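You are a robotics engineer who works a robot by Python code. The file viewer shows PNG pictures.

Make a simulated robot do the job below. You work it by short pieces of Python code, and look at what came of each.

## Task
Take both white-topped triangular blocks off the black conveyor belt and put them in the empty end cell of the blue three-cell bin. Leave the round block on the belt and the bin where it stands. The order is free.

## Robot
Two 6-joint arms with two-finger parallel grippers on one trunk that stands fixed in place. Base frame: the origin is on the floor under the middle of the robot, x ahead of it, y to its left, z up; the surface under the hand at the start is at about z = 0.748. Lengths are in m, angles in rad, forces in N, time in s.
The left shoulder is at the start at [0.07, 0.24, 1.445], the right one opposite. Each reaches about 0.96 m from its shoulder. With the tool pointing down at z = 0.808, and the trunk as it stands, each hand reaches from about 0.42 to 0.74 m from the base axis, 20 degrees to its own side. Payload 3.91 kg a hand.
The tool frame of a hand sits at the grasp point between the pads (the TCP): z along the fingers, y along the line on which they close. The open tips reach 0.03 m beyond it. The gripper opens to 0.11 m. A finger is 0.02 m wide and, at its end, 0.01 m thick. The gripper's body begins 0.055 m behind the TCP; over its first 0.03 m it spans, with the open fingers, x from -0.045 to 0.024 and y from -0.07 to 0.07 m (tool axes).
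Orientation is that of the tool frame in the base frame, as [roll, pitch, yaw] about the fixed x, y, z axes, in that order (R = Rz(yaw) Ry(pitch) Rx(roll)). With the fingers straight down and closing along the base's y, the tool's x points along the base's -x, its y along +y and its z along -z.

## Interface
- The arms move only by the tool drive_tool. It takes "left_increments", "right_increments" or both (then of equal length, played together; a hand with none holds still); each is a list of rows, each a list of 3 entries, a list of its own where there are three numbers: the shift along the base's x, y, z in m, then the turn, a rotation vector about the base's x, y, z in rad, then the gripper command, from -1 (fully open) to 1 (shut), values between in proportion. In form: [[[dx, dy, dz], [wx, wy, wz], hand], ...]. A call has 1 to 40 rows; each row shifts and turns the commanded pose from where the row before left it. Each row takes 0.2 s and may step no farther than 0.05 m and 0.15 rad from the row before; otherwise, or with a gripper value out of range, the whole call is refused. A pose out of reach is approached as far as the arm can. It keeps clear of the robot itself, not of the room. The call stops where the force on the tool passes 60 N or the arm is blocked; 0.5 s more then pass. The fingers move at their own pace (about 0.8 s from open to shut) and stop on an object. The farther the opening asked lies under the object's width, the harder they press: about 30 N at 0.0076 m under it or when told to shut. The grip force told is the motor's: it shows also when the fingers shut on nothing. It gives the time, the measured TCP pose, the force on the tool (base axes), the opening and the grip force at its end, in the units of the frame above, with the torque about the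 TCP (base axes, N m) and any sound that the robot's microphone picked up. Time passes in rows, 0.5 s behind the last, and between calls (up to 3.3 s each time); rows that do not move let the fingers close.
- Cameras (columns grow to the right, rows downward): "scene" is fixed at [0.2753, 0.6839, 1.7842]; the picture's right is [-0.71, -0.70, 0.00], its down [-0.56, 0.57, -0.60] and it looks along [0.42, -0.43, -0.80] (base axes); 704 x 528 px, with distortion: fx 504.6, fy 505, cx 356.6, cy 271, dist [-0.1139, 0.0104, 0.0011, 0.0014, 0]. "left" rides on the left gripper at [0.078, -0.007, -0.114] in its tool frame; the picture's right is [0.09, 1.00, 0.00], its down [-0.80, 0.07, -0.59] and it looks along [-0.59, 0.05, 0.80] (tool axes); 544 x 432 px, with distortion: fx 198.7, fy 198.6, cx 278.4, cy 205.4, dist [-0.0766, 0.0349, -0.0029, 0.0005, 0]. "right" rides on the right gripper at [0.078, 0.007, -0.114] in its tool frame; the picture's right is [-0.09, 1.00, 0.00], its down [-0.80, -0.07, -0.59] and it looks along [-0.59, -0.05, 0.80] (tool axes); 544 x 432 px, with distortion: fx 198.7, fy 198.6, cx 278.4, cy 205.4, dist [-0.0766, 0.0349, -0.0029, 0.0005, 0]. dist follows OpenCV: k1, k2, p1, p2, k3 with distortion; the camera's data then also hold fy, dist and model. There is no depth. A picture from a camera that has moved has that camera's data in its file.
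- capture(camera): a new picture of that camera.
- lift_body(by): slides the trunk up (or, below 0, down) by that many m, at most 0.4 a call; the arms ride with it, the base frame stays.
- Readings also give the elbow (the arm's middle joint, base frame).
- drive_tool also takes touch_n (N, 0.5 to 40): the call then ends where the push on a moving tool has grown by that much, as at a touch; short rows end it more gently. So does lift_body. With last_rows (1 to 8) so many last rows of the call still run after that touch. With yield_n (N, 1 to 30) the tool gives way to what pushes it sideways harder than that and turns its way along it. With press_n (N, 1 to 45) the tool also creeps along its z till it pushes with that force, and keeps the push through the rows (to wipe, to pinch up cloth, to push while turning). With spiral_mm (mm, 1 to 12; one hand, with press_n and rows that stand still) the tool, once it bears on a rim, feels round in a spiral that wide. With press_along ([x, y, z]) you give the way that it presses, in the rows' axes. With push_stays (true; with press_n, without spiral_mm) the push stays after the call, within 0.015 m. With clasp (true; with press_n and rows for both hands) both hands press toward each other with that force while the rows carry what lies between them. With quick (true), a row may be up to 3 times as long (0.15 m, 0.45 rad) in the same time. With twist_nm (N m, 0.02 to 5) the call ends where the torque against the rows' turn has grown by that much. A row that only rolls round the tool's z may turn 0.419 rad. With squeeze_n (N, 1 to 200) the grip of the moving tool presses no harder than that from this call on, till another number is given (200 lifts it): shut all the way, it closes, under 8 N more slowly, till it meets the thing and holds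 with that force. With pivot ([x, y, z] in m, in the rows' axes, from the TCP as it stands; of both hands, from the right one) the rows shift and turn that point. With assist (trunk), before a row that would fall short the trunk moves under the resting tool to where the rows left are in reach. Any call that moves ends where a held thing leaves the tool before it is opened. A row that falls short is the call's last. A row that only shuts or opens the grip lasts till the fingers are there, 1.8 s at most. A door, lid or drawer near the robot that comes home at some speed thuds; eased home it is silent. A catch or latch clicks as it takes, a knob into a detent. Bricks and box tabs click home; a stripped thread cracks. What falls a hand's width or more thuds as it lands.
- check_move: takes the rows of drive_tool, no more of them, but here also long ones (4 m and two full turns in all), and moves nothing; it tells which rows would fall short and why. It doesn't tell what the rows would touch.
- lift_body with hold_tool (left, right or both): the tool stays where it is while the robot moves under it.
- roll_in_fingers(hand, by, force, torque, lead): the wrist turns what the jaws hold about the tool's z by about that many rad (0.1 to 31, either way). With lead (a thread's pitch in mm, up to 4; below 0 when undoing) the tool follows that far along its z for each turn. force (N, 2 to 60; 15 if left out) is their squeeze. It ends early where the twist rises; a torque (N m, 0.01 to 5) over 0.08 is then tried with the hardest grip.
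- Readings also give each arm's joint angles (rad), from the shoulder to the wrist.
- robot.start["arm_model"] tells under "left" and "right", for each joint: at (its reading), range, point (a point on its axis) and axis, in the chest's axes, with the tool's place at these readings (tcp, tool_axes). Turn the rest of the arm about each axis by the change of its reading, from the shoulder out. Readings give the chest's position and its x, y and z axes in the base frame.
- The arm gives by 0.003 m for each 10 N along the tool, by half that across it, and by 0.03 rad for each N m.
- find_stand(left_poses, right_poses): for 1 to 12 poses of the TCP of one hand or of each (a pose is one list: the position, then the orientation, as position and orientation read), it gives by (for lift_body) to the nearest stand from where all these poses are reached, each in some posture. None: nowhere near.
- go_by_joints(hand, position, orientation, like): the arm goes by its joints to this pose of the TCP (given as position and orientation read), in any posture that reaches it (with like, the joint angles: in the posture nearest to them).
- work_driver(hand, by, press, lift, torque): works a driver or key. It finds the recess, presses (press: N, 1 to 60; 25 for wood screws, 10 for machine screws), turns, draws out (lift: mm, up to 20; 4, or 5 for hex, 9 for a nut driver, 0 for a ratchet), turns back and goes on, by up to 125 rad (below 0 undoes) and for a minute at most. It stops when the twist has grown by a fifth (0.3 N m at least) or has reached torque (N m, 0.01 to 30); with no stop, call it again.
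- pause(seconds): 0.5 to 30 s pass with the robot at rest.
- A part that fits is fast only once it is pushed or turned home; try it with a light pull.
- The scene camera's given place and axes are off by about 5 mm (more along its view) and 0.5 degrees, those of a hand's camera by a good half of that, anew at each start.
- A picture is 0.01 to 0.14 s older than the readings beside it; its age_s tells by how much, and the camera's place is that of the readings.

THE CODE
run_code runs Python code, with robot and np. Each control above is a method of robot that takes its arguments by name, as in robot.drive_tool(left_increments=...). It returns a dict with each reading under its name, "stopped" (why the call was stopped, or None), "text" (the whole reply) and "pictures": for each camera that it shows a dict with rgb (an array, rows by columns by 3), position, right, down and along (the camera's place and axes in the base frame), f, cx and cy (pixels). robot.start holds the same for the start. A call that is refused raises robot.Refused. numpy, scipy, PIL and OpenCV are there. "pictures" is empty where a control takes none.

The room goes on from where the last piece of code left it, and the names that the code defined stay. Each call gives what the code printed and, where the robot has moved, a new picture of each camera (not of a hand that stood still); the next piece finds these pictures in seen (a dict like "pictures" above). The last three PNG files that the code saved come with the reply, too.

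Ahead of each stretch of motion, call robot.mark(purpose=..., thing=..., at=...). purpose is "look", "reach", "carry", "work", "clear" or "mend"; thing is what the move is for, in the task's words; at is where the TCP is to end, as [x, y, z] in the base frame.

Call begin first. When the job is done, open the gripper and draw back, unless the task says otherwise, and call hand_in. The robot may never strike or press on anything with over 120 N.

Request:
begin()

```text
The code runs in /workdir/runs/start0.
clock: 0.0
left_position: [0.4032, 0.5639, 1.0823]
left_orientation: [-3.139, -0.003, -3.142]
left_wrist_force: [-0.2, 0.3, 0.4]
left_moment: [-0.01, 0.02, 0.01]
left_width: 0.1101
left_grasp_force: 0.1
left_joint angles: [-0.4, 1.484, 0.0, 1.864, 1.367, -1.213, 0.312]
left_elbow: [0.0749, 0.6486, 1.4034]
right_position: [0.684, -0.463, 1.1029]
right_orientation: [-3.14, -0.004, -3.142]
right_wrist_force: [-0.6, 0.2, 0.3]
right_moment: [0.01, -0.02, 0.01]
right_width: 0.1102
right_grasp_force: 0.0
right_joint angles: [0.759, 0.4, 0.0, 1.152, 0.307, -1.932, -0.171]
right_elbow: [0.3413, -0.3997, 1.186]
trunk travel left (down, up): [-0.94, 0.0]
chest position: [0.0043, 0.0013, 1.4448]
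chest axes: [[1.0, 0.0, -0.0027], [0.0, 1.0, -0.0008], [0.0027, 0.0008, 1.0]]
at 0 s; pictures: scene, right, left
```

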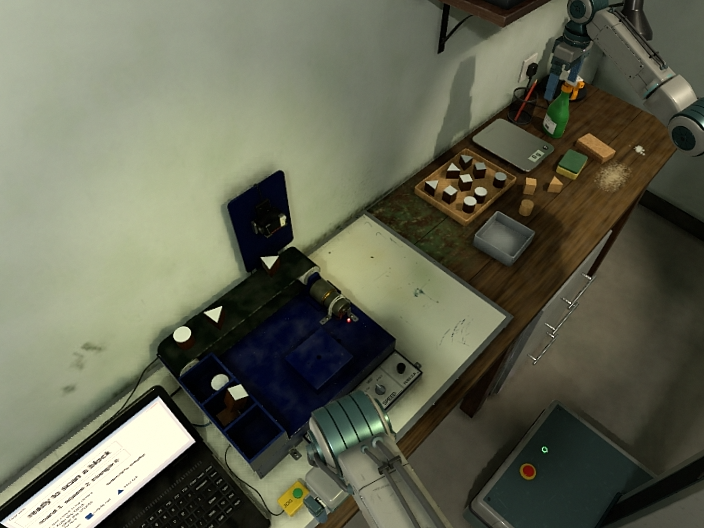

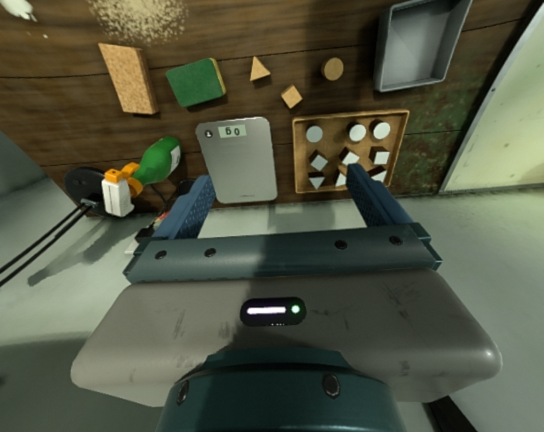

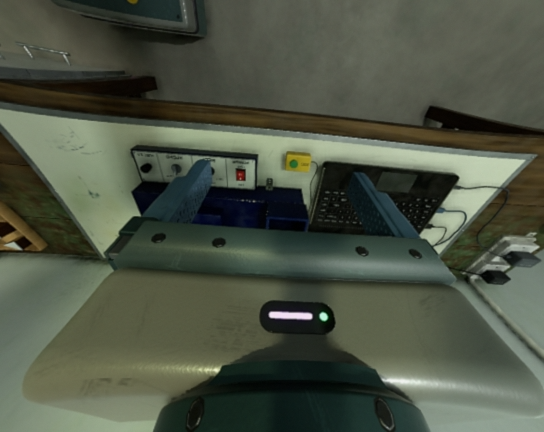

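```python
import cv2
from PIL import Image
print(robot.start.keys())
P=robot.start['pictures']
for k,v in P.items():
    print(k,{a:(b if a!='rgb' else b.shape) for a,b in v.items()})
print(robot.start['arm_model'])
def crop(p,x0,y0,x1,y1,s,name,gamma=1.0):
    im=p['rgb'][y0:y1,x0:x1].astype(np.float32)/255
    im=(np.clip(im,0,1)**gamma*255).astype(np.uint8)
    im=cv2.resize(im,None,fx=s,fy=s,interpolation=cv2.INTER_CUBIC)
    Image.fromarray(im).save(name)
crop(P['scene'],140,150,440,500,3,'a.png',0.55)
crop(P['scene'],150,290,310,490,6,'b.png',0.55)
```

```text
dict_keys(['stopped', 'text', 'clock', 'left_position', 'left_orientation', 'left_wrist_force', 'left_moment', 'left_width', 'left_grasp_force', 'left_joint angles', 'left_elbow', 'right_position', 'right_orientation', 'right_wrist_force', 'right_moment', 'right_width', 'right_grasp_force', 'right_joint angles', 'right_elbow', 'trunk travel left (down, up)', 'chest position', 'chest axes', 'pictures', 'arm_model'])
scene {'position': array([0.2753, 0.6839, 1.7842]), 'right': array([-0.7143, -0.6998,  0.    ]), 'down': array([-0.5612,  0.5729, -0.5974]), 'along': array([ 0.4181, -0.4267, -0.802 ]), 'f': 504.6, 'cx': 356.6, 'cy': 271.0, 'fy': 505.0, 'dist': array([-0.1139,  0.0104,  0.0011,  0.0014,  0.    ]), 'model': 'radial', 'age_s': 0.063, 'rgb': (528, 704, 3)}
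right {'position': array([ 0.6069, -0.4561,  1.217 ]), 'right': array([ 0.0873,  0.9962, -0.001 ]), 'down': array([ 0.802 , -0.0697,  0.5933]), 'along': array([ 0.591 , -0.0526, -0.805 ]), 'f': 198.7, 'cx': 278.4, 'cy': 205.4, 'fy': 198.6, 'dist': array([-0.0766,  0.0349, -0.0029,  0.0005,  0.    ]), 'model': 'radial', 'age_s': 0.028, 'rgb': (432, 544, 3)}
left {'position': array([0.3264, 0.5571, 1.1968]), 'right': array([-8.750e-02,  9.961e-01, -9.000e-04]), 'down': array([0.8016, 0.0709, 0.5938]), 'along': array([ 0.5915,  0.0513, -0.8047]), 'f': 198.7, 'cx': 278.4, 'cy': 205.4, 'fy': 198.6, 'dist': array([-0.0766,  0.0349, -0.0029,  0.0005,  0.    ]), 'model': 'radial', 'age_s': 0.038, 'rgb': (432, 544, 3)}
{'left': {'at': [-0.39916, 1.48336, 0.0, 1.86471, 1.36677, -1.21353, 0.31294], 'range': [[-1.15192, 2.96706], [-0.40143, 2.56563], [0.0, 0.0], [0.03491, 2.51327], [-2.86234, 2.86234], [-2.00713, 2.00713], [-3.00197, 3.00197]], 'point': [[0.0661, 0.1646, 0.001], [0.0661, 0.2388, 0.0011], [0.0619, 0.3614, -0.0088], [0.0707, 0.6473, -0.0394], [0.1782, 0.6332, -0.0831], [0.3967, 0.5626, -0.1679], [0.397, 0.5626, -0.2229]], 'axis': [[0.0, -1.0, -0.0008], [0.9225, 0.0003, -0.3861], [0.0, 0.0, 0.0], [-0.3846, -0.0867, -0.919], [-0.8927, 0.2884, 0.3464], [-0.3081, -0.9514, -0.0019], [-0.004, -0.0007, 1.0]], 'slides': [False, False, False, False, False, False, False], 'tcp': [0.3975, 0.5627, -0.3579], 'tool_axes': [[-1.0, 0.0002, -0.004], [0.0002, 1.0, 0.0007], [0.004, 0.0007, -1.0]]}, 'right': {'at': [0.75852, 0.4002, 0.0, 1.15122, 0.30718, -1.93295, -0.17139], 'range': [[-1.15192, 2.96706], [-0.40143, 2.56563], [0.0, 0.0], [0.03491, 2.51327], [-2.86234, 2.86234], [-2.00713, 2.00713], [-3.00197, 3.00197]], 'point': [[0.0661, -0.167, 0.0007], [0.0661, -0.2412, 0.0007], [0.1442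, -0.289, -0.0814], [0.341, -0.4007, -0.259], [0.4527, -0.4261, -0.2356], [0.6779, -0.4651, -0.1479], [0.6781, -0.4651, -0.2029]], 'axis': [[0.0, -1.0, -0.0008], [-0.724, 0.0006, -0.6898], [0.0, 0.0, 0.0], [-0.2688, -0.9212, 0.2814], [0.92, -0.159, 0.3582], [-0.17, -0.9855, -0.0009], [0.0043, 0.0002, -1.0]], 'slides': [False, False, False, False, False, False, False], 'tcp': [0.6787, -0.465, -0.3379], 'tool_axes': [[-1.0, -0.0005, -0.0043], [-0.0005, 1.0, 0.0002], [0.0043, 0.0002, -1.0]]}}
at 0 s; pictures: a.png, b.png
```

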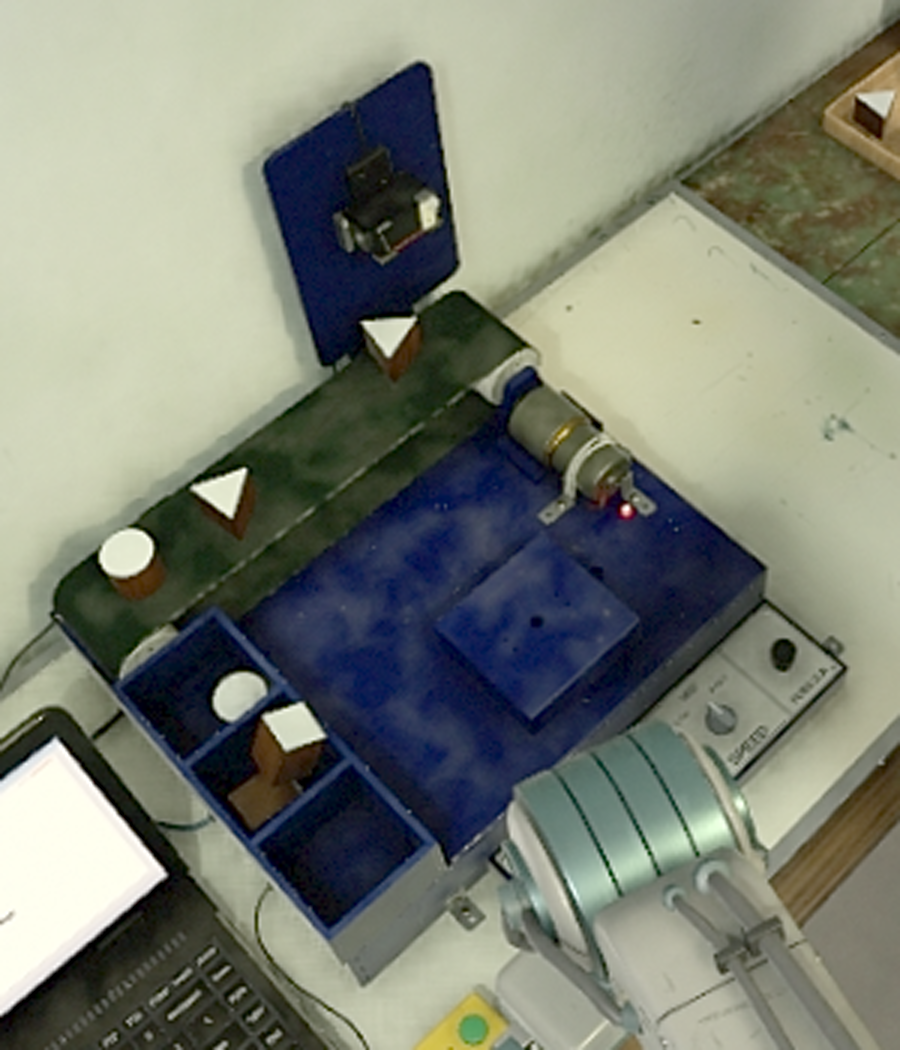

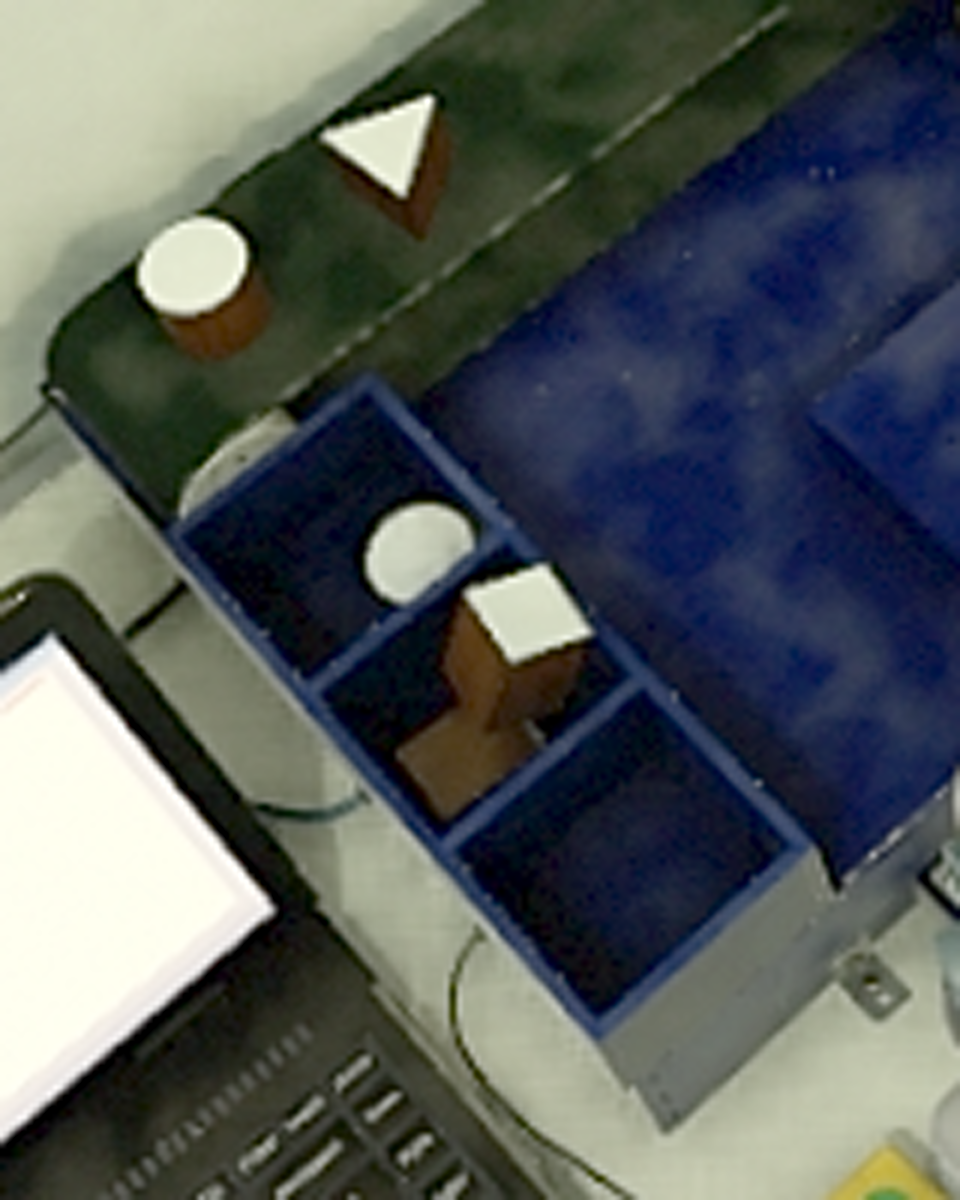

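```python
def cap(cam,n=6):
    ims=[]
    for i in range(n):
        r=robot.capture(camera=cam)
        p=r['pictures'][cam]
        ims.append(p['rgb'].astype(np.float32))
    q=dict(p); q['rgb']=np.mean(ims,0)
    return q
def K(p): return np.array([[p['f'],0,p['cx']],[0,p['fy'],p['cy']],[0,0,1.]])
def Rm(p): return np.array([p['right'],p['down'],p['along']])
def ray(p,uv):
    u=cv2.undistortPointsIter(np.array([[uv]],float),K(p),p['dist'],None,None,(cv2.TERM_CRITERIA_COUNT|cv2.TERM_CRITERIA_EPS,100,1e-10))[0,0]
    d=Rm(p).T@np.array([u[0],u[1],1]); return d/np.linalg.norm(d)
def onz(p,uv,z):
    d=ray(p,uv); o=p['position']; return o+d*(z-o[2])/d[2]
def proj(p,X):
    X=np.atleast_2d(np.array(X,float))
    c=(X-p['position'])@Rm(p).T
    return cv2.projectPoints(c,np.zeros(3),np.zeros(3),K(p),p['dist'])[0][:,0]
def tri(obs):
    A=np.zeros((3,3));b=np.zeros(3)
    for p,uv in obs:
        d=ray(p,uv);M=np.eye(3)-np.outer(d,d);A+=M;b+=M@p['position']
    X=np.linalg.solve(A,b)
    return X,[np.round(proj(p,X)[0]-uv,1) for p,uv in obs]
np.set_printoptions(precision=4,suppress=True,linewidth=150)
S0=cap('scene'); L0=cap('left'); R0=cap('right',3)
crop(S0,150,290,330,500,5,'a.png',0.55)
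crop(L0,110,120,350,260,5,'b.png',0.6)
crop(S0,210,160,370,330,6,'c.png',0.55)
print(np.abs(S0['rgb']-P['scene']['rgb']).mean())
```

```text
0.68308675
at 0 s; pictures: a.png, b.png, c.png
```

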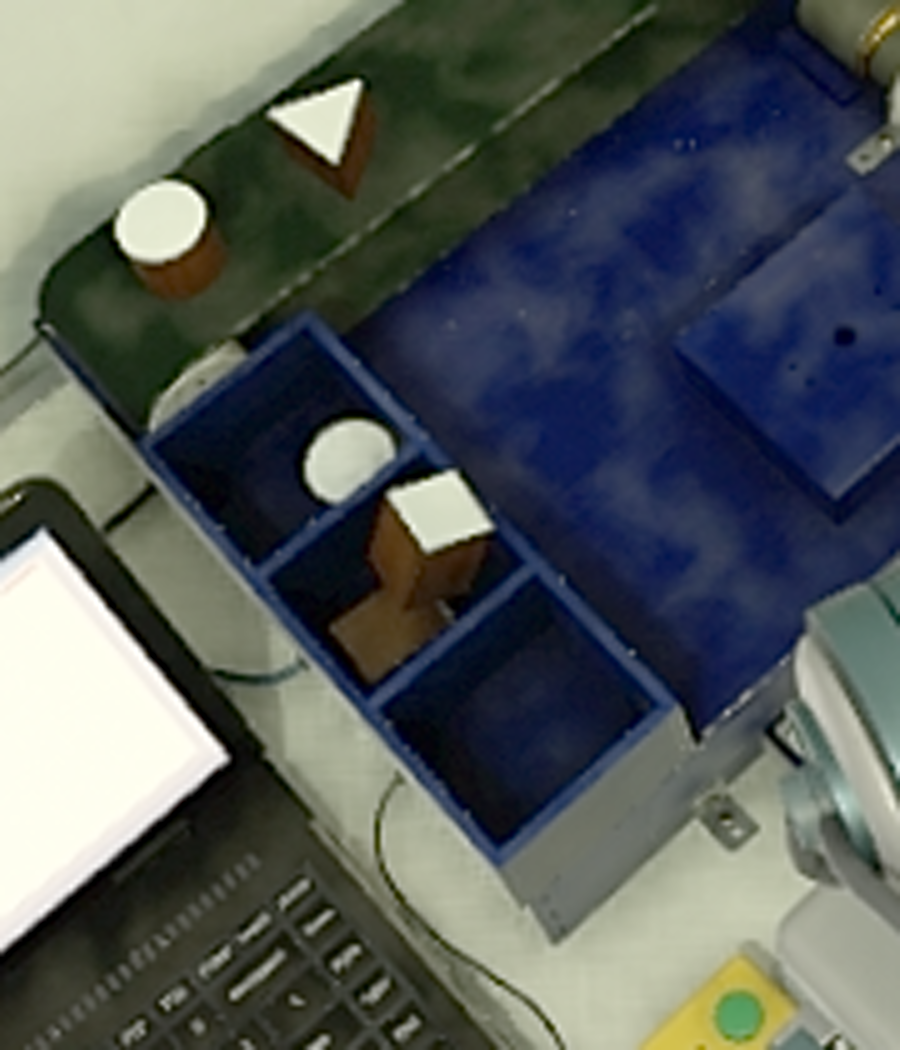

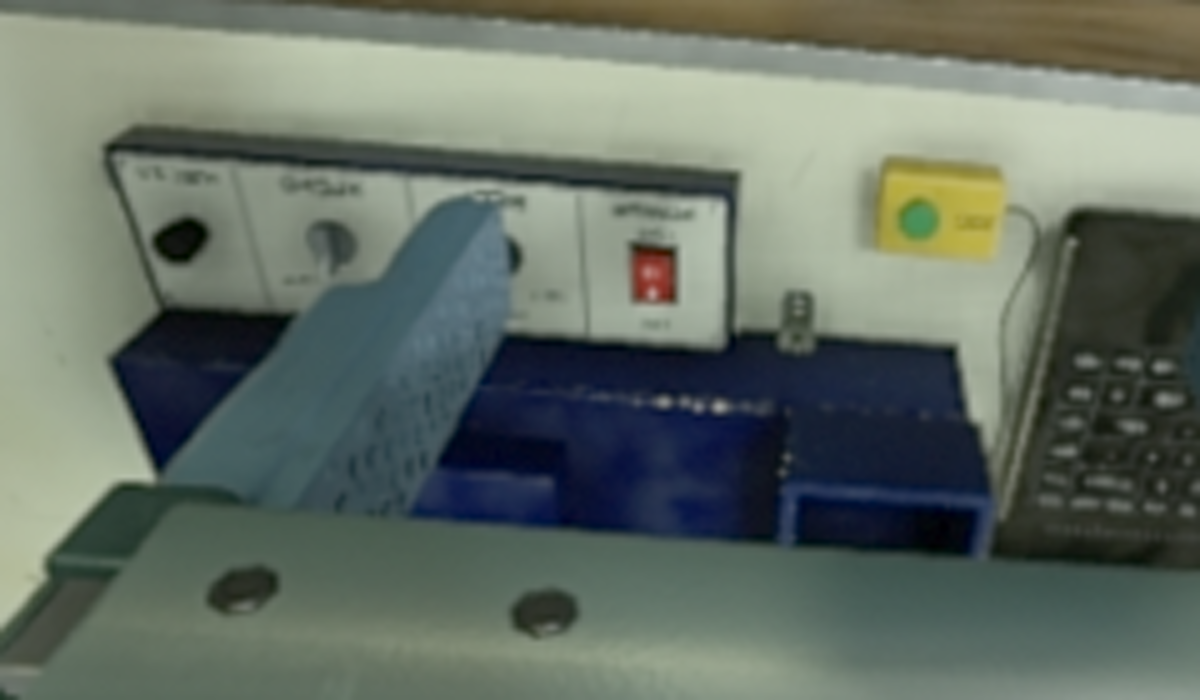

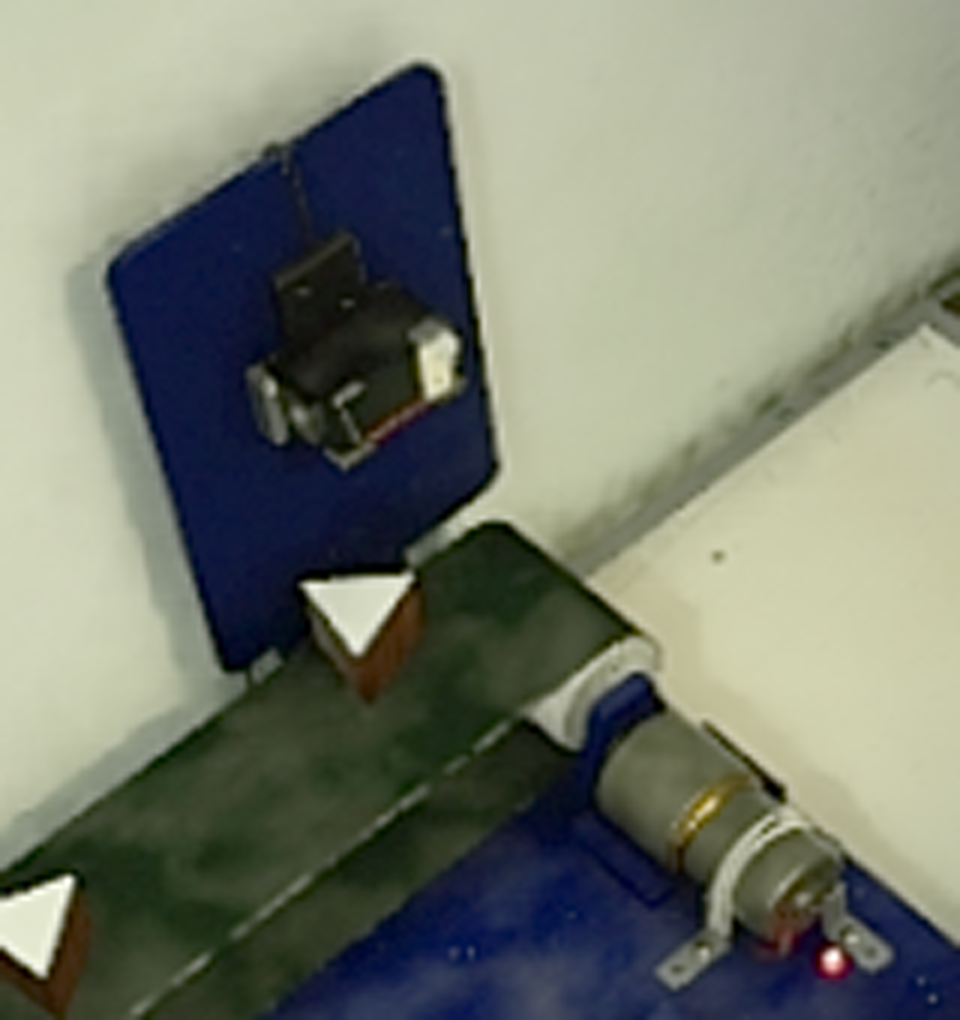

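```python
def cp(x0,y0,s): return lambda X,Y:np.array([x0+(X+.5)/s-.5,y0+(Y+.5)/s-.5])
a=cp(150,290,5); b=cp(110,120,5); c=cp(210,160,6); a3=cp(140,150,3)
for n,u,v in [('green',a(740,1015),b(917,219)),('bin near +y top',a(501,866),b(991,494)),('bin near -y top',a(678,702),b(781,484)),('base near +y bottom',a(556,943),b(956,346)),
              ('base top near -y',a3(766,568),b(110,360)),('knob',a3(783,653),b(181,241)),('bin bottom +y',a(530,905),b(972,422)),('bracket',a(728,818),b(797,313)),('platform corner',a3(533,718),b(557,478))]:
    print(n,*tri([(S0,u),(L0,v)]))
print('mat corner',onz(S0,a3(674,184),0.748), onz(S0,c(590,570),0.748))
for z in [0.84,0.86,0.88,0.90]:
    print(z)
    for n,pts in [('T1',[a(268,116),a(363,79),a(337,167)]),('T2',[c(299,583),c(416,571),c(358,657)])]:
        X=np.array([onz(S0,u,z) for u in pts]); print(n,X.mean(0),np.linalg.norm(X-np.roll(X,1,0),axis=1),np.degrees(np.arctan2(*(X-X.mean(0))[:,1::-1].T)))
crop(R0,280,90,544,230,4,'b.png',0.7)
crop(S0,400,130,560,250,6,'c.png',0.7)
```

```text
green [0.5092 0.6049 0.788 ] [array([-0. ,  0.3]), array([-0.2,  0.2])]
bin near +y top [0.5831 0.6389 0.8862] [array([-0.2,  0.6]), array([-0.4,  0.2])]
bin near -y top [0.5844 0.554  0.8864] [array([ 0. , -0.1]), array([ 0.1, -0. ])]
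base near +y bottom [0.5856 0.6361 0.767 ] [array([-0.1,  0.3]), array([-0.1,  0.1])]
base top near -y [0.5853 0.2499 0.8334] [array([0.1, 0. ]), array([0.1, 0.1])]
knob [0.5417 0.2768 0.7988] [array([0.1, 0. ]), array([0.2, 0.1])]
bin bottom +y [0.582  0.6369 0.8368] [array([-0., -0.]), array([ 0., -0.])]
bracket [0.576  0.5545 0.7628] [array([-0.1,  0.3]), array([-0.2,  0.1])]
platform corner [0.6099 0.4539 0.8626] [array([-0.7,  0.6]), array([-0.8, -0. ])]
mat corner [ 0.9472 -0.033   0.748 ] [0.9445 0.1837 0.748 ]
0.84
T1 [0.9109 0.4868 0.84  ] [0.0441 0.0446 0.046 ] [ 39.6369 -79.7282 157.8357]
T2 [0.9388 0.3042 0.84  ] [0.0461 0.0469 0.0469] [ 21.7604 -98.742  140.6675]
0.86
T1 [0.8974 0.491  0.86  ] [0.0431 0.0436 0.045 ] [ 39.6369 -79.7282 157.8357]
T2 [0.9248 0.3122 0.86  ] [0.0451 0.0459 0.0459] [ 21.7604 -98.742  140.6675]
0.88
T1 [0.884  0.4952 0.88  ] [0.0422 0.0427 0.044 ] [ 39.6369 -79.7282 157.8357]
T2 [0.9107 0.3202 0.88  ] [0.0442 0.0449 0.0449] [ 21.7604 -98.742  140.6675]
0.9
T1 [0.8705 0.4993 0.9   ] [0.0413 0.0417 0.0431] [ 39.6369 -79.7282 157.8357]
T2 [0.8967 0.3283 0.9   ] [0.0432 0.0439 0.0439] [ 21.7604 -98.742  140.6675]
at 0 s; pictures: b.png, c.png
```

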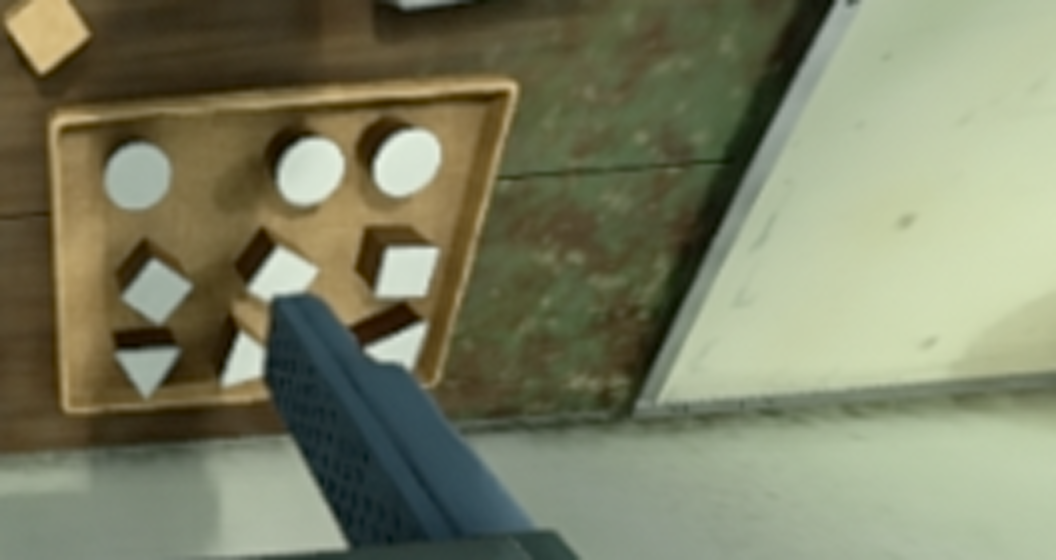

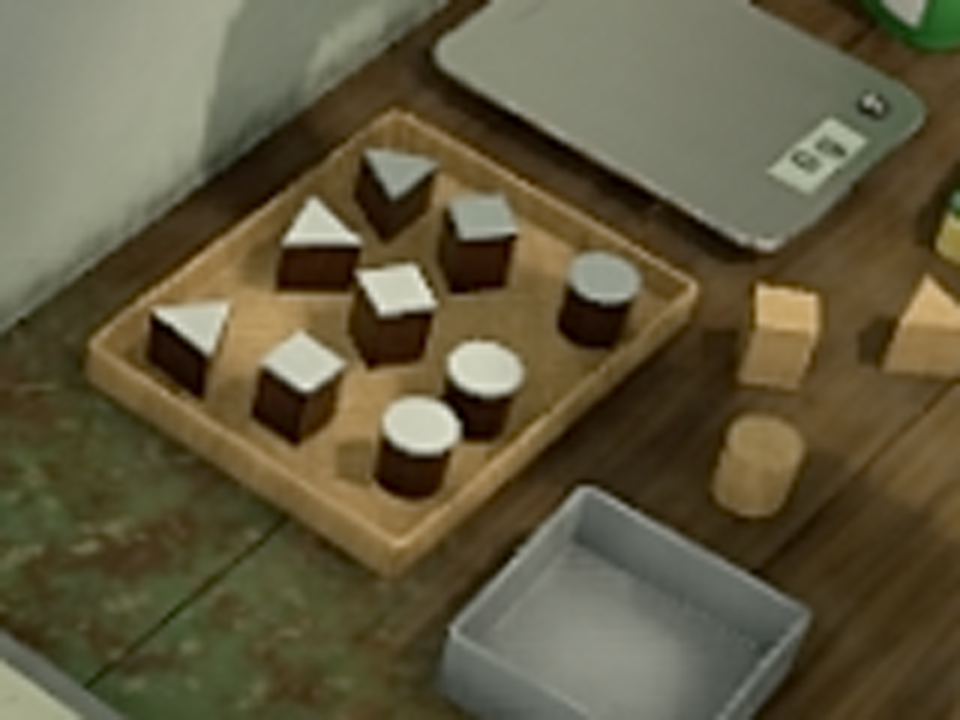

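```python
rb=cp(280,90,4); sc=cp(400,130,6)
for n,u,v in [('tri v1',sc(362,146),rb(149,398)),('tri v2',sc(442,163),rb(113,349)),('tri v3',sc(393,203),rb(181,346)),('round',sc(421,424),rb(406,161)),('round2',sc(485,369),rb(309,171)),('matcorner',c(919,322),rb(657,405)),('spot',c(718,555),rb(905,220))]:
    print(n,*tri([(S0,u),(R0,v)]))
def blob(p,uv,r=14,s=8,fr=0.5):
    x0,y0=int(uv[0])-r,int(uv[1])-r
    im=p['rgb'][y0:y0+2*r,x0:x0+2*r].astype(np.float32).mean(2)
    im=cv2.resize(im,None,fx=s,fy=s,interpolation=cv2.INTER_CUBIC)
    hi=im[r*s-4:r*s+4,r*s-4:r*s+4].mean(); lo=np.percentile(im,25)
    m=(im>lo+fr*(hi-lo)).astype(np.uint8)
    n,l=cv2.connectedComponents(m); m=(l==l[r*s,r*s]).astype(np.uint8)
    cn=cv2.findContours(m,cv2.RETR_EXTERNAL,cv2.CHAIN_APPROX_NONE)[0][0][:,0].astype(float)
    return (cn+.5)/s-.5+[x0,y0]
def area(p,cn,z):
    X=np.array([onz(p,u,z) for u in cn]); Y=(X[:,:2]*1000).astype(np.float32); M=cv2.moments(Y)
    return M['m00'],np.array([M['m10'],M['m01']])/M['m00']/1000
for u in [sc(421,424),sc(485,369)]:
    A,cc=area(S0,blob(S0,u,10),0.786); print('tray round d',2*np.sqrt(A/np.pi),cc)
for u in [sc(195,322),sc(320,230)]:
    A,cc=area(S0,blob(S0,u,10,fr=.55),0.786); print('tray tri side',np.sqrt(A/0.433),cc)
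for z in [0.88,0.9,0.92,0.94]:
    A,cc=area(S0,blob(S0,a(160,222)),z); print(z,'round',2*np.sqrt(A/np.pi),cc)
    for u in [a(323,120),c(358,603)]:
        A,cc=area(S0,blob(S0,u),z); print('  tri',np.sqrt(A/.433),cc)
print('bin',[onz(S0,u,0.886) for u in [a(501,866),a(678,702),a(308,311),a(140,442),a(370,708),a(535,566),a(258,575)]])
print('cell inner',[onz(S0,u,0.886) for u in [a(500,846),a(658,702),a(536,573),a(382,710)]])
for z in [0.87,0.88,0.89,0.9]:
    print(z,'belt near',onz(S0,a(240,330),z),onz(S0,a(655,8),z),'far',onz(S0,a(400,5),z),onz(S0,c(480,522),z), 'T1 foot',onz(S0,a(351,198),z),'T2 foot',onz(S0,c(369,702),z))
def onx(p,uv,x):
    d=ray(p,uv); o=p['position']; return o+d*(x-o[0])/d[0]
for x in [0.9,0.92,0.94]:
    print(x,[onx(S0,u,x) for u in [c(103,262),c(436,55),c(502,478),c(224,682)]])
```

```text
tri v1 [ 0.8819 -0.3819  0.7846] [array([0. , 0.1]), array([0. , 0.2])]
tri v2 [ 0.8472 -0.4043  0.7807] [array([0.1, 0.2]), array([0. , 0.3])]
tri v3 [ 0.8476 -0.3624  0.7807] [array([-0.1, -0. ]), array([-0., -0.])]
round [ 0.744  -0.2454  0.7823] [array([0.1, 0.1]), array([0. , 0.2])]
round2 [ 0.7452 -0.2977  0.7815] [array([-0.1, -0. ]), array([-0. , -0.1])]
matcorner [ 0.9365 -0.0162  0.7581] [array([0.2, 0.4]), array([-0. ,  0.4])]
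spot [0.8718 0.1363 0.7296] [array([11.1, 11.9]), array([-0. , 16.2])]
tray round d 35.7561296946818 [ 0.743  -0.2417]
tray round d 34.689289500438 [ 0.7438 -0.2939]
tray tri side 51.21241453266128 [ 0.8545 -0.2265]
tray tri side 39.90824329749582 [ 0.8599 -0.3165]
0.88 round 37.61673041529898 [0.893 0.573]
  tri 42.76894825654439 [0.8853 0.4948]
  tri 43.3259321891612 [0.9104 0.3205]
0.9 round 36.78469065737439 [0.8794 0.5754]
  tri 41.82294346571772 [0.8718 0.499 ]
  tri 42.36760720538912 [0.8963 0.3285]
0.92 round 35.95263754638433 [0.8657 0.5779]
  tri 40.87693894132844 [0.8583 0.5032]
  tri 41.40927933137091 [0.8823 0.3366]
0.94 round 35.12059907200527 [0.852  0.5804]
  tri 39.930934603714064 [0.8448 0.5074]
  tri 40.45095234709273 [0.8682 0.3446]
bin [array([0.5838, 0.6381, 0.886 ]), array([0.5845, 0.5541, 0.886 ]), array([0.8108, 0.5545, 0.886 ]), array([0.8113, 0.6364, 0.886 ]), array([0.6623, 0.6361, 0.886 ]), array([0.6621, 0.5577, 0.886 ]), array([0.7335, 0.6352, 0.886 ])]
cell inner [array([0.5895, 0.6338, 0.886 ]), array([0.5896, 0.5593, 0.886 ]), array([0.6597, 0.5592, 0.886 ]), array([0.6586, 0.6333, 0.886 ])]
0.87 belt near [0.8332 0.5774 0.87  ] [0.8326 0.3541 0.87  ] far [0.915  0.4328 0.87  ] [0.9145 0.2567 0.87  ] T1 foot [0.8508 0.5075 0.87  ] T2 foot [0.8784 0.3433 0.87  ]
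0.88 belt near [0.8271 0.5786 0.88  ] [0.8265 0.3577 0.88  ] far [0.908  0.4355 0.88  ] [0.9075 0.2613 0.88  ] T1 foot [0.8445 0.5094 0.88  ] T2 foot [0.8718 0.347  0.88  ]
0.89 belt near [0.821  0.5797 0.89  ] [0.8204 0.3613 0.89  ] far [0.901  0.4383 0.89  ] [0.9005 0.266  0.89  ] T1 foot [0.8382 0.5113 0.89  ] T2 foot [0.8652 0.3507 0.89  ]
0.9 belt near [0.8149 0.5809 0.9   ] [0.8144 0.3649 0.9   ] far [0.894 0.441 0.9  ] [0.8935 0.2707 0.9   ] T1 foot [0.8319 0.5133 0.9   ] T2 foot [0.8586 0.3544 0.9   ]
0.9 [array([0.9   , 0.3879, 1.1221]), array([0.9   , 0.254 , 1.1193]), array([0.9   , 0.2532, 0.9056]), array([0.9   , 0.3878, 0.9052])]
0.92 [array([0.92  , 0.3784, 1.1009]), array([0.92  , 0.2402, 1.098 ]), array([0.92  , 0.2394, 0.8775]), array([0.92  , 0.3783, 0.8771])]
0.94 [array([0.94  , 0.3689, 1.0797]), array([0.94  , 0.2265, 1.0767]), array([0.94  , 0.2256, 0.8493]), array([0.94  , 0.3688, 0.8489])]
at 0 s; pictures: none, as the robot has not moved
```

```python
crop(L0,100,145,240,275,7,'a.png',0.7)
crop(L0,330,160,470,290,7,'b.png',0.7)
crop(S0,520,0,660,130,7,'c.png',0.6)
```

```text
at 0 s; pictures: a.png, b.png, c.png
```

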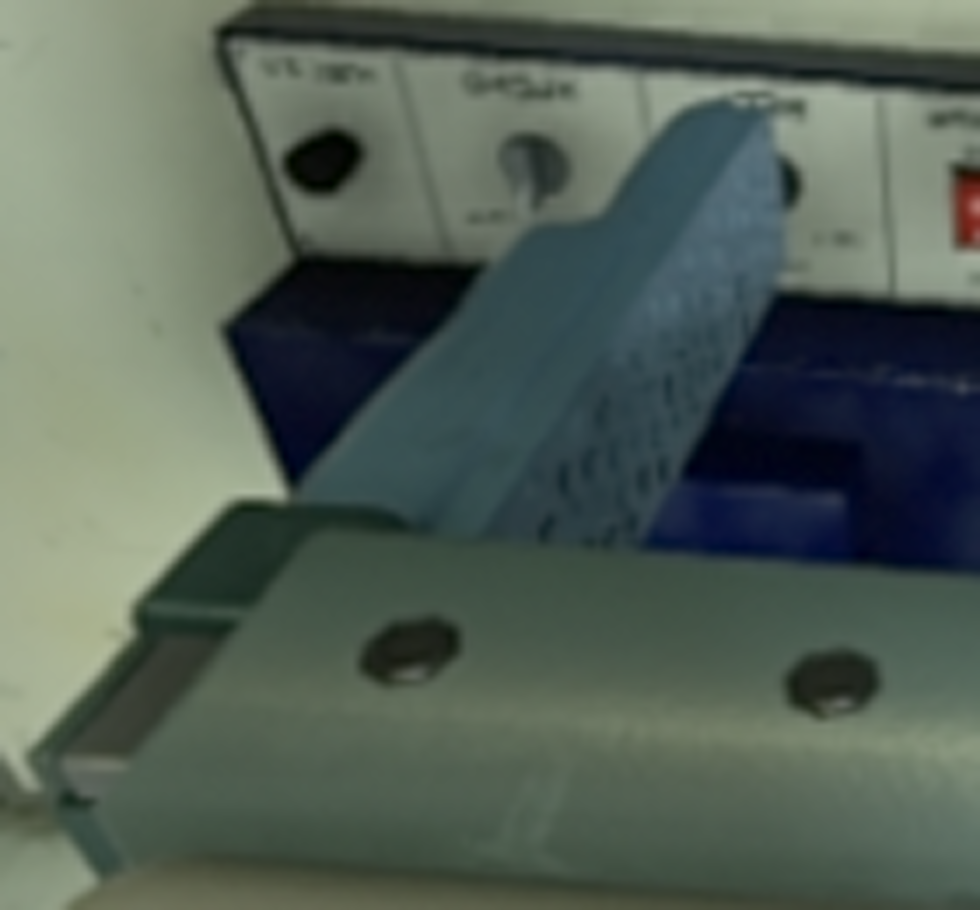

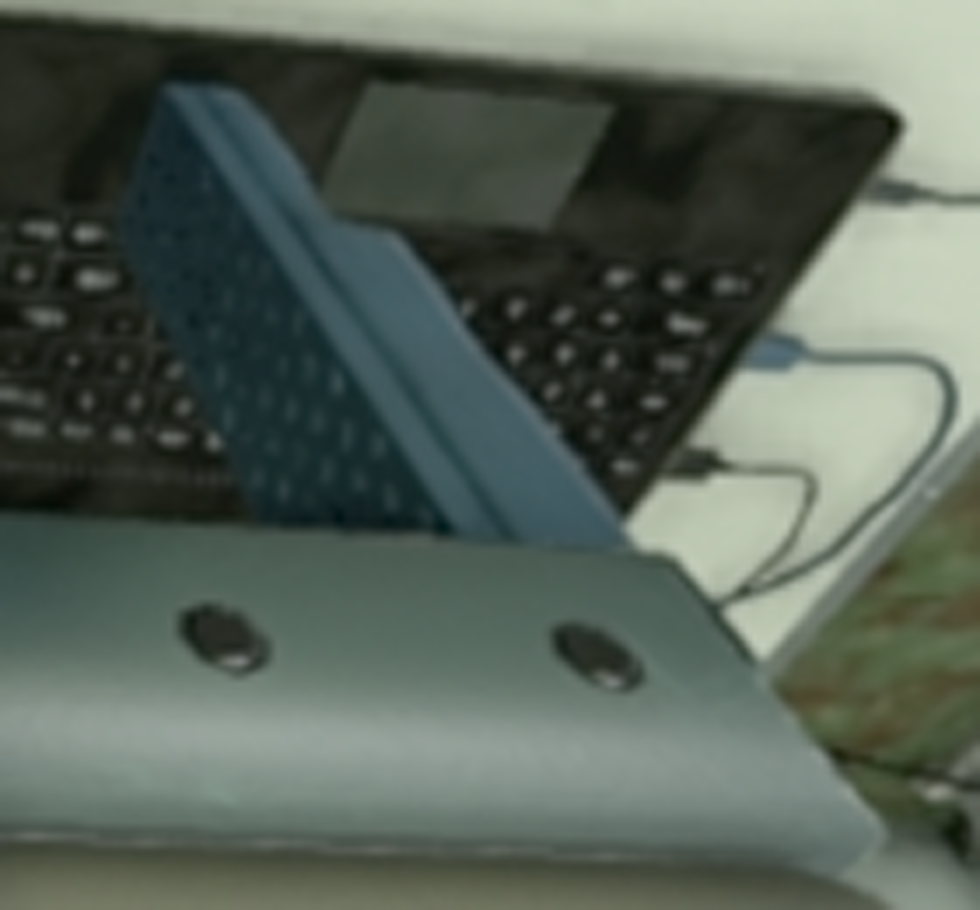

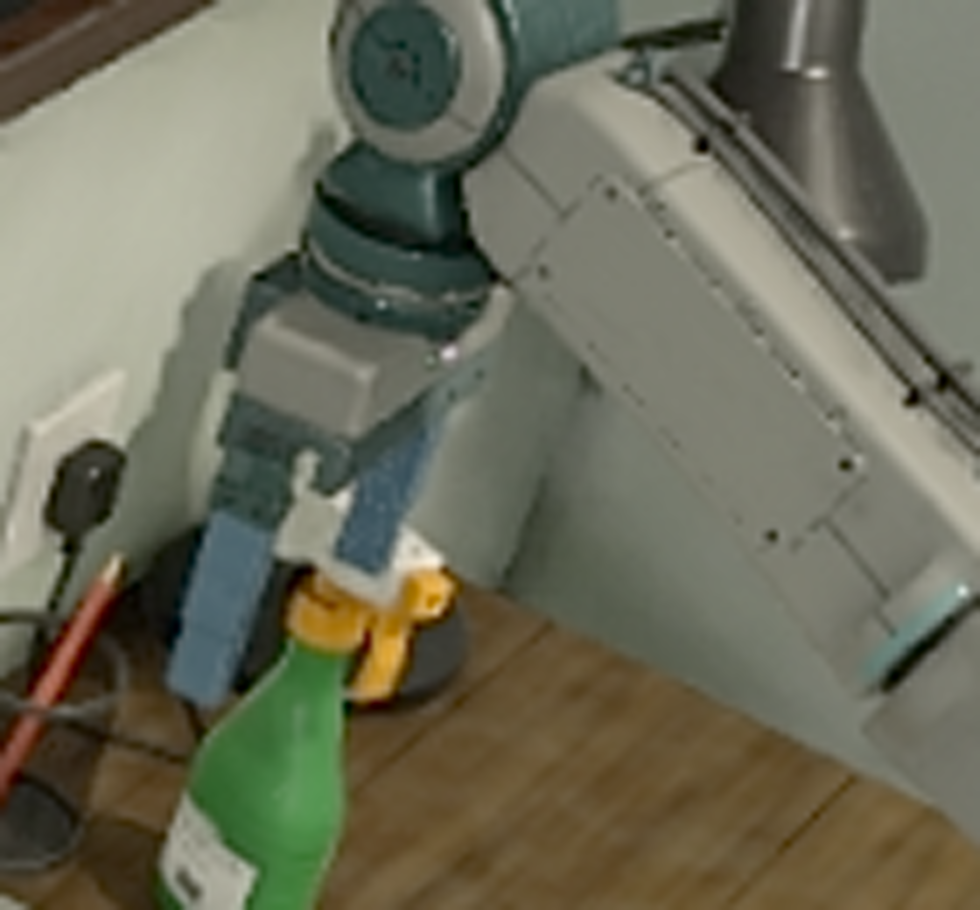

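```python
from scipy.spatial.transform import Rotation as Ro, Slerp
st=robot.start
def pose(r): return np.array(r['left_position']),Ro.from_euler('xyz',r['left_orientation']).as_matrix()
p0,R0m=pose(st)
def totool(p,r):
    t,R=pose(r); q=dict(p); q['position']=R.T@(p['position']-t)
    for k in ['right','down','along']: q[k]=R.T@p[k]
    return q
LT=totool(L0,st)
def onax(p,uv,ax,v):
    d=ray(p,uv); o=p['position']; return o+d*(v-o[ax])/d[ax]
fa=cp(100,145,7); fb=cp(330,160,7)
print('A inner',[onax(LT,fa(*u),1,-0.055)*1000 for u in [(770,112),(786,258),(485,535),(645,545)]])
print('B inner',[onax(LT,fb(*u),1,0.055)*1000 for u in [(163,88),(116,225),(455,533),(255,522)]])
print('A side',[onax(LT,fa(*u),0,0.011)*1000 for u in [(770,112),(715,98),(680,115),(603,218),(533,229),(445,325),(300,495),(485,535)]])
print('B side',[onax(LT,fb(*u),0,0.011)*1000 for u in [(163,86),(228,86),(255,105),(335,222),(397,233),(475,335),(630,540),(455,533)]])
print('body',[onax(LT,u,0,0.024)*1000 for u in [fa(312,530),fb(660,555),fb(880,840)]])
print('housing',[onax(LT,np.array(u,float),0,0.03)*1000 for u in [(115,270),(455,288),(22,395),(530,425)]])
```

```text
A inner [array([  9.0975, -55.    ,  30.1584]), array([ -9.3303, -55.    ,  29.5682]), array([  9.6422, -55.    , -42.3121]), array([-11.0473, -55.    , -20.0179])]
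B inner [array([14.0457, 55.    , 19.5995]), array([-3.6168, 55.    , 19.7377]), array([ 14.4635,  55.    , -47.7568]), array([ -4.8104,  55.    , -27.2543])]
A side [array([ 11.    , -53.6614,  26.1206]), array([ 11.    , -60.4494,  28.6565]), array([ 11.    , -62.6992,  23.7643]), array([ 11.    , -62.3186,   0.6025]), array([ 11.    , -67.7322,  -2.3405]), array([ 11.    , -68.2612, -18.8814]), array([ 11.    , -68.3308, -41.0981]), array([ 11.    , -54.037 , -43.7592])]
B side [array([11.    , 58.1635, 26.5815]), array([11.    , 66.4287, 28.1028]), array([11.    , 68.0718, 23.7713]), array([11.    , 67.2409, -0.7311]), array([11.    , 73.2148, -1.9049]), array([ 11.    ,  72.9714, -18.5161]), array([ 11.    ,  72.5314, -43.8591]), array([ 11.    ,  58.4332, -44.0823])]
body [array([ 24.    , -54.133 , -58.2528]), array([ 24.    ,  58.1049, -58.8504]), array([ 24.    ,  57.6091, -77.8187])]
housing [array([ 30.    , -46.0431, -84.2782]), array([ 30.    ,  48.0247, -84.7289]), array([  30.    ,  -44.0229, -106.4415]), array([  30.    ,   39.9547, -108.6341])]
at 0 s; pictures: none, as the robot has not moved
```

```python
for xp in [0.905,0.915,0.925]:
    yc=(onx(S0,c(103,262),xp)[1]+onx(S0,c(436,55),xp)[1])/2
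    print(xp,yc,'front bottom',onax(S0,c(398,421),1,yc),'front top',onax(S0,c(378,368),1,yc),'bracket top',onax(S0,c(312,258),1,yc), 'low tab',onax(S0,c(345,468),1,yc+0.025))
def Rt(head,tilt):
    h,t=np.radians([head,tilt])
    z=np.array([np.sin(t),0,-np.cos(t)]);y=np.array([0,1.,0]);x=np.cross(y,z)
    return Ro.from_euler('z',h).as_matrix()@np.c_[x,y,z]
def eul(R): return Ro.from_matrix(R).as_euler('xyz')
def tcp_for(g,head,tilt,d=0.02):
    R=Rt(head,tilt); return np.array(g)-d*R[:,2],R
def P6(g,head,tilt):
    t,R=tcp_for(g,head,tilt); return [float(v) for v in np.r_[t,eul(R)]]
for n,g,h,ts in [('T1',[0.859,0.497,0.912],9,[20,25,30,35,40]),('T2',[0.881,0.331,0.912],-9,[30,40,45,50])]:
    for t in ts:
        r=robot.find_stand(left_poses=[P6(g,h,t)]); print(n,t,r['text'])
crop(S0,240,190,300,250,15,'c.png',0.45)
```

```text
0.905 0.3180141066228741 front bottom [0.8615 0.318  1.0217] front top [0.8676 0.318  1.0434] bracket top [0.8949 0.318  1.0759] low tab [0.8595 0.343  1.02  ]
0.915 0.312203627134592 front bottom [0.8708 0.3122 1.0096] front top [0.877  0.3122 1.0316] bracket top [0.9048 0.3122 1.0646] low tab [0.8695 0.3372 1.007 ]
0.925 0.30639314764630987 front bottom [0.8802 0.3064 0.9975] front top [0.8864 0.3064 1.0199] bracket top [0.9146 0.3064 1.0534] low tab [0.8795 0.3314 0.994 ]
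T1 20 by: None
T1 25 by: None
T1 30 by: -0.3
T1 35 by: -0.3
T1 40 by: -0.3
T2 30 by: -0.3
T2 40 by: -0.3
T2 45 by: -0.3
T2 50 by: -0.4
at 0 s; pictures: scene, c.png
```

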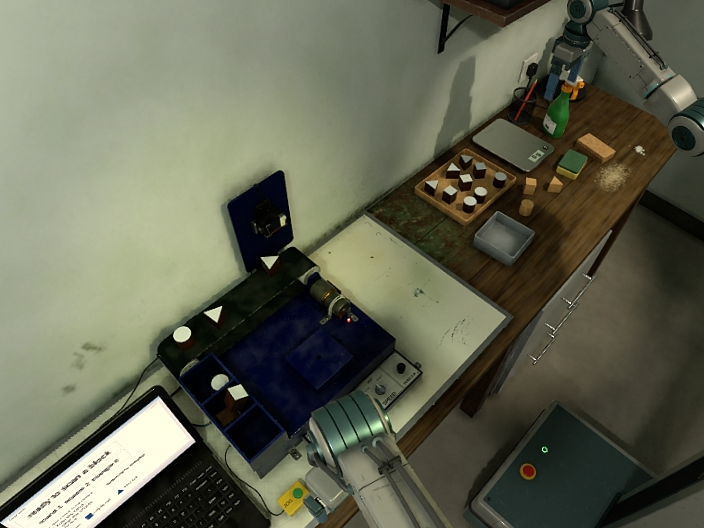

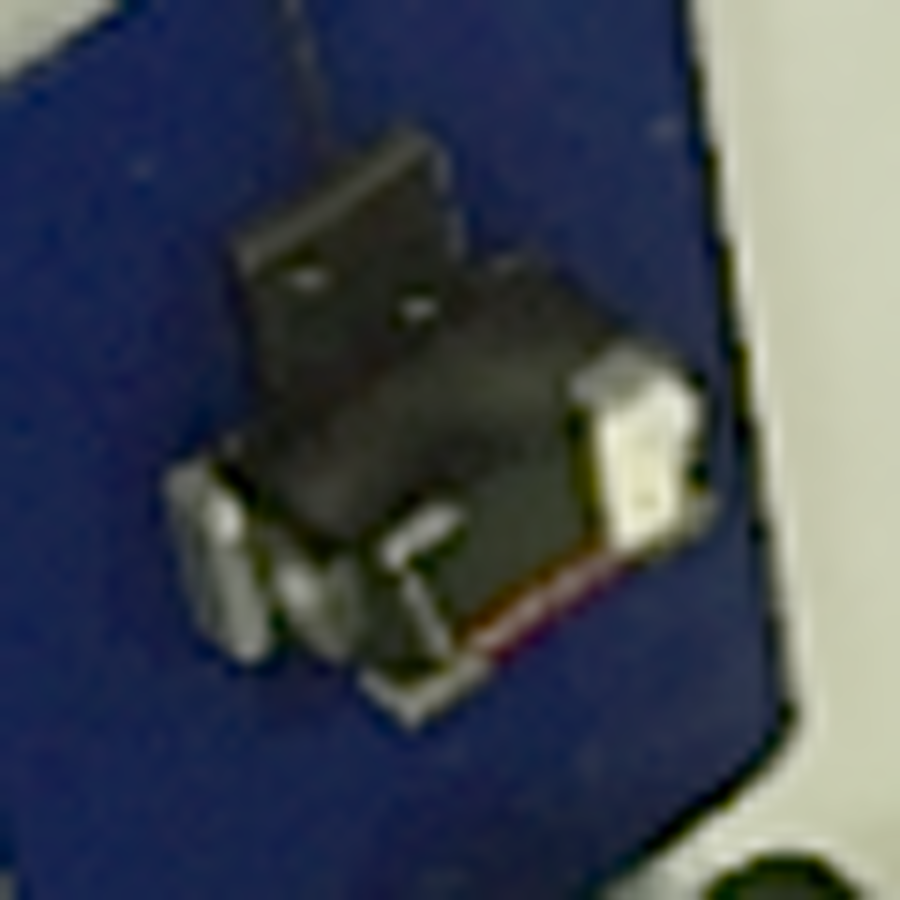

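```python
from scipy.optimize import least_squares
AM=st['arm_model']; CH=np.array(st['chest position']); CA=np.array(st['chest axes']).T
def fk(side,q,dz=0):
    m=AM[side]; T=np.eye(4); pts=[]
    for i in range(7):
        pt=np.array(m['point'][i]); pts.append(T[:3,:3]@pt+T[:3,3])
        ax=np.array(m['axis'][i])
        if np.linalg.norm(ax)<.5: continue
        R=Ro.from_rotvec(ax/np.linalg.norm(ax)*(q[i]-m['at'][i])).as_matrix()
        A=np.eye(4);A[:3,:3]=R;A[:3,3]=pt-R@pt;T=T@A
    t=T[:3,:3]@np.array(m['tcp'])+T[:3,3]; R=T[:3,:3]@np.array(m['tool_axes']).T
    o=CH+[0,0,dz]
    return CA@t+o,CA@R,np.array(pts)@CA.T+o
IDX=[0,1,3,4,5,6]
def ik(side,t,R,dz=0,q0=None):
    m=AM[side]; rg=np.array(m['range'])[IDX]
    q0=np.array(m['at'] if q0 is None else q0)
    def full(x): q=np.zeros(7);q[IDX]=x;return q
    def f(x):
        a_,b_,_=fk(side,full(x),dz); return np.r_[a_-t,0.2*Ro.from_matrix(b_@R.T).as_rotvec()]
    s=least_squares(f,np.clip(q0[IDX],rg[:,0]+1e-3,rg[:,1]-1e-3),bounds=(rg[:,0],rg[:,1]))
    return full(s.x),np.linalg.norm(s.fun)
print(fk('left',st['left_joint angles'])[0],st['left_position'])
qs=[0.9,0.4,0,0.8,0.3,-1.0,0]
for n,g,h,ts in [('T1',[0.859,0.497,0.912],9,[30,35,40,45]),('T2',[0.881,0.331,0.912],-9,[35,40,45,50])]:
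    for t in ts:
        for dz in [-0.15,-0.2,-0.25,-0.3]:
            q,e=ik('left',*tcp_for(g,h,t),dz,qs); print(n,t,dz,q.round(2),round(e,4),fk('left',q,dz)[2][3].round(2))
for n,u,v in [('sponge',(572,160),(195,82)),('wood tri',(556,182),(259,69)),('wood cube',(531,181),(291,96)),('bottle top',(571,80),(118,195)),('bottle label',(549,124),(175,157))]:
    print(n,*tri([(S0,np.array(u,float)),(R0,np.array(v,float))]))
```

```text
[0.4007 0.5641 1.0852] [0.4032, 0.5639, 1.0823]
T1 30 -0.15 [ 1.02  0.34  0.    0.53  0.25 -1.06 -0.15] 0.0 [0.41 0.38 1.11]
T1 30 -0.2 [ 1.03  0.35  0.    0.66  0.24 -1.19 -0.13] 0.0 [0.41 0.38 1.06]
T1 30 -0.25 [ 1.06  0.36  0.    0.74  0.24 -1.3  -0.11] 0.0 [0.42 0.38 1.02]
T1 30 -0.3 [ 1.11  0.36  0.    0.78  0.23 -1.39 -0.11] 0.0 [0.42 0.39 0.99]
T1 35 -0.15 [ 0.94  0.34  0.    0.66  0.28 -1.02 -0.13] 0.0 [0.39 0.38 1.08]
T1 35 -0.2 [ 0.95  0.36  0.    0.77  0.27 -1.14 -0.11] 0.0 [0.4  0.38 1.04]
T1 35 -0.25 [ 0.99  0.37  0.    0.84  0.26 -1.25 -0.1 ] 0.0 [0.4  0.39 1.  ]
T1 35 -0.3 [ 1.04  0.37  0.    0.88  0.26 -1.34 -0.09] 0.0 [0.41 0.39 0.97]
T1 40 -0.15 [ 0.87  0.35  0.    0.75  0.3  -0.96 -0.12] 0.0 [0.38 0.38 1.06]
T1 40 -0.2 [ 0.89  0.36  0.    0.86  0.29 -1.08 -0.09] 0.0 [0.38 0.39 1.02]
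T1 40 -0.25 [ 0.93  0.38  0.    0.93  0.29 -1.18 -0.08] 0.0 [0.39 0.39 0.98]
T1 40 -0.3 [ 0.98  0.38  0.    0.97  0.28 -1.28 -0.07] 0.0 [0.4  0.39 0.95]
T1 45 -0.15 [ 0.81  0.36  0.    0.82  0.32 -0.88 -0.11] 0.0 [0.36 0.38 1.05]
T1 45 -0.2 [ 0.83  0.37  0.    0.92  0.31 -1.   -0.08] 0.0 [0.37 0.39 1.  ]
T1 45 -0.25 [ 0.87  0.38  0.    0.99  0.31 -1.11 -0.06] 0.0 [0.37 0.39 0.97]
T1 45 -0.3 [ 0.92  0.39  0.    1.04  0.3  -1.2  -0.06] 0.0 [0.38 0.4  0.93]
T2 35 -0.15 [ 0.92  0.16  0.    0.75  0.27 -1.09 -0.31] 0.0 [0.4  0.31 1.07]
T2 35 -0.2 [ 0.94  0.17  0.    0.85  0.26 -1.21 -0.28] 0.0 [0.41 0.31 1.02]
T2 35 -0.25 [ 0.98  0.17  0.    0.91  0.26 -1.31 -0.26] 0.0 [0.42 0.31 0.99]
T2 35 -0.3 [ 1.03  0.17  0.    0.95  0.25 -1.4  -0.25] 0.0 [0.43 0.31 0.96]
T2 40 -0.15 [ 0.86  0.17  0.    0.83  0.31 -1.02 -0.32] 0.0 [0.39 0.31 1.05]
T2 40 -0.2 [ 0.89  0.18  0.    0.92  0.3  -1.14 -0.28] 0.0 [0.4  0.31 1.01]
T2 40 -0.25 [ 0.93  0.18  0.    0.99  0.29 -1.24 -0.26] 0.0 [0.4  0.31 0.97]
T2 40 -0.3 [ 0.98  0.18  0.    1.03  0.29 -1.34 -0.24] 0.0 [0.42 0.32 0.94]
T2 45 -0.15 [ 0.81  0.18  0.    0.88  0.35 -0.95 -0.33] 0.0 [0.38 0.31 1.03]
T2 45 -0.2 [ 0.84  0.18  0.    0.98  0.34 -1.06 -0.29] 0.0 [0.38 0.31 0.99]
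T2 45 -0.25 [ 0.87  0.19  0.    1.05  0.33 -1.17 -0.26] 0.0 [0.39 0.32 0.95]
T2 45 -0.3 [ 0.93  0.19  0.    1.09  0.32 -1.26 -0.24] 0.0 [0.4  0.32 0.92]
T2 50 -0.15 [ 0.77  0.18  0.    0.93  0.4  -0.87 -0.35] 0.0 [0.37 0.31 1.02]
T2 50 -0.2 [ 0.79  0.19  0.    1.03  0.38 -0.98 -0.3 ] 0.0 [0.37 0.32 0.98]
T2 50 -0.25 [ 0.83  0.2   0.    1.1   0.36 -1.09 -0.27] 0.0 [0.38 0.32 0.94]
T2 50 -0.3 [ 0.88  0.2   0.    1.15  0.35 -1.18 -0.24] 0.0 [0.39 0.32 0.9 ]
sponge [ 0.6237 -0.6185  0.7779] [array([0.5, 0.1]), array([0.6, 1. ])]
wood tri [ 0.6119 -0.4938  0.7771] [array([-0.5, -0.2]), array([-0.3, -0.9])]
wood cube [ 0.6633 -0.4368  0.7832] [array([-0.,  0.]), array([0. , 0.1])]
bottle top [ 0.7593 -0.7445  0.9432] [array([-0.7, -0.8]), array([-0.3, -1.8])]
bottle label [ 0.7645 -0.7117  0.7867] [array([0.3, 0.2]), array([0.2, 0.6])]
at 0 s; pictures: none, as the robot has not moved
```

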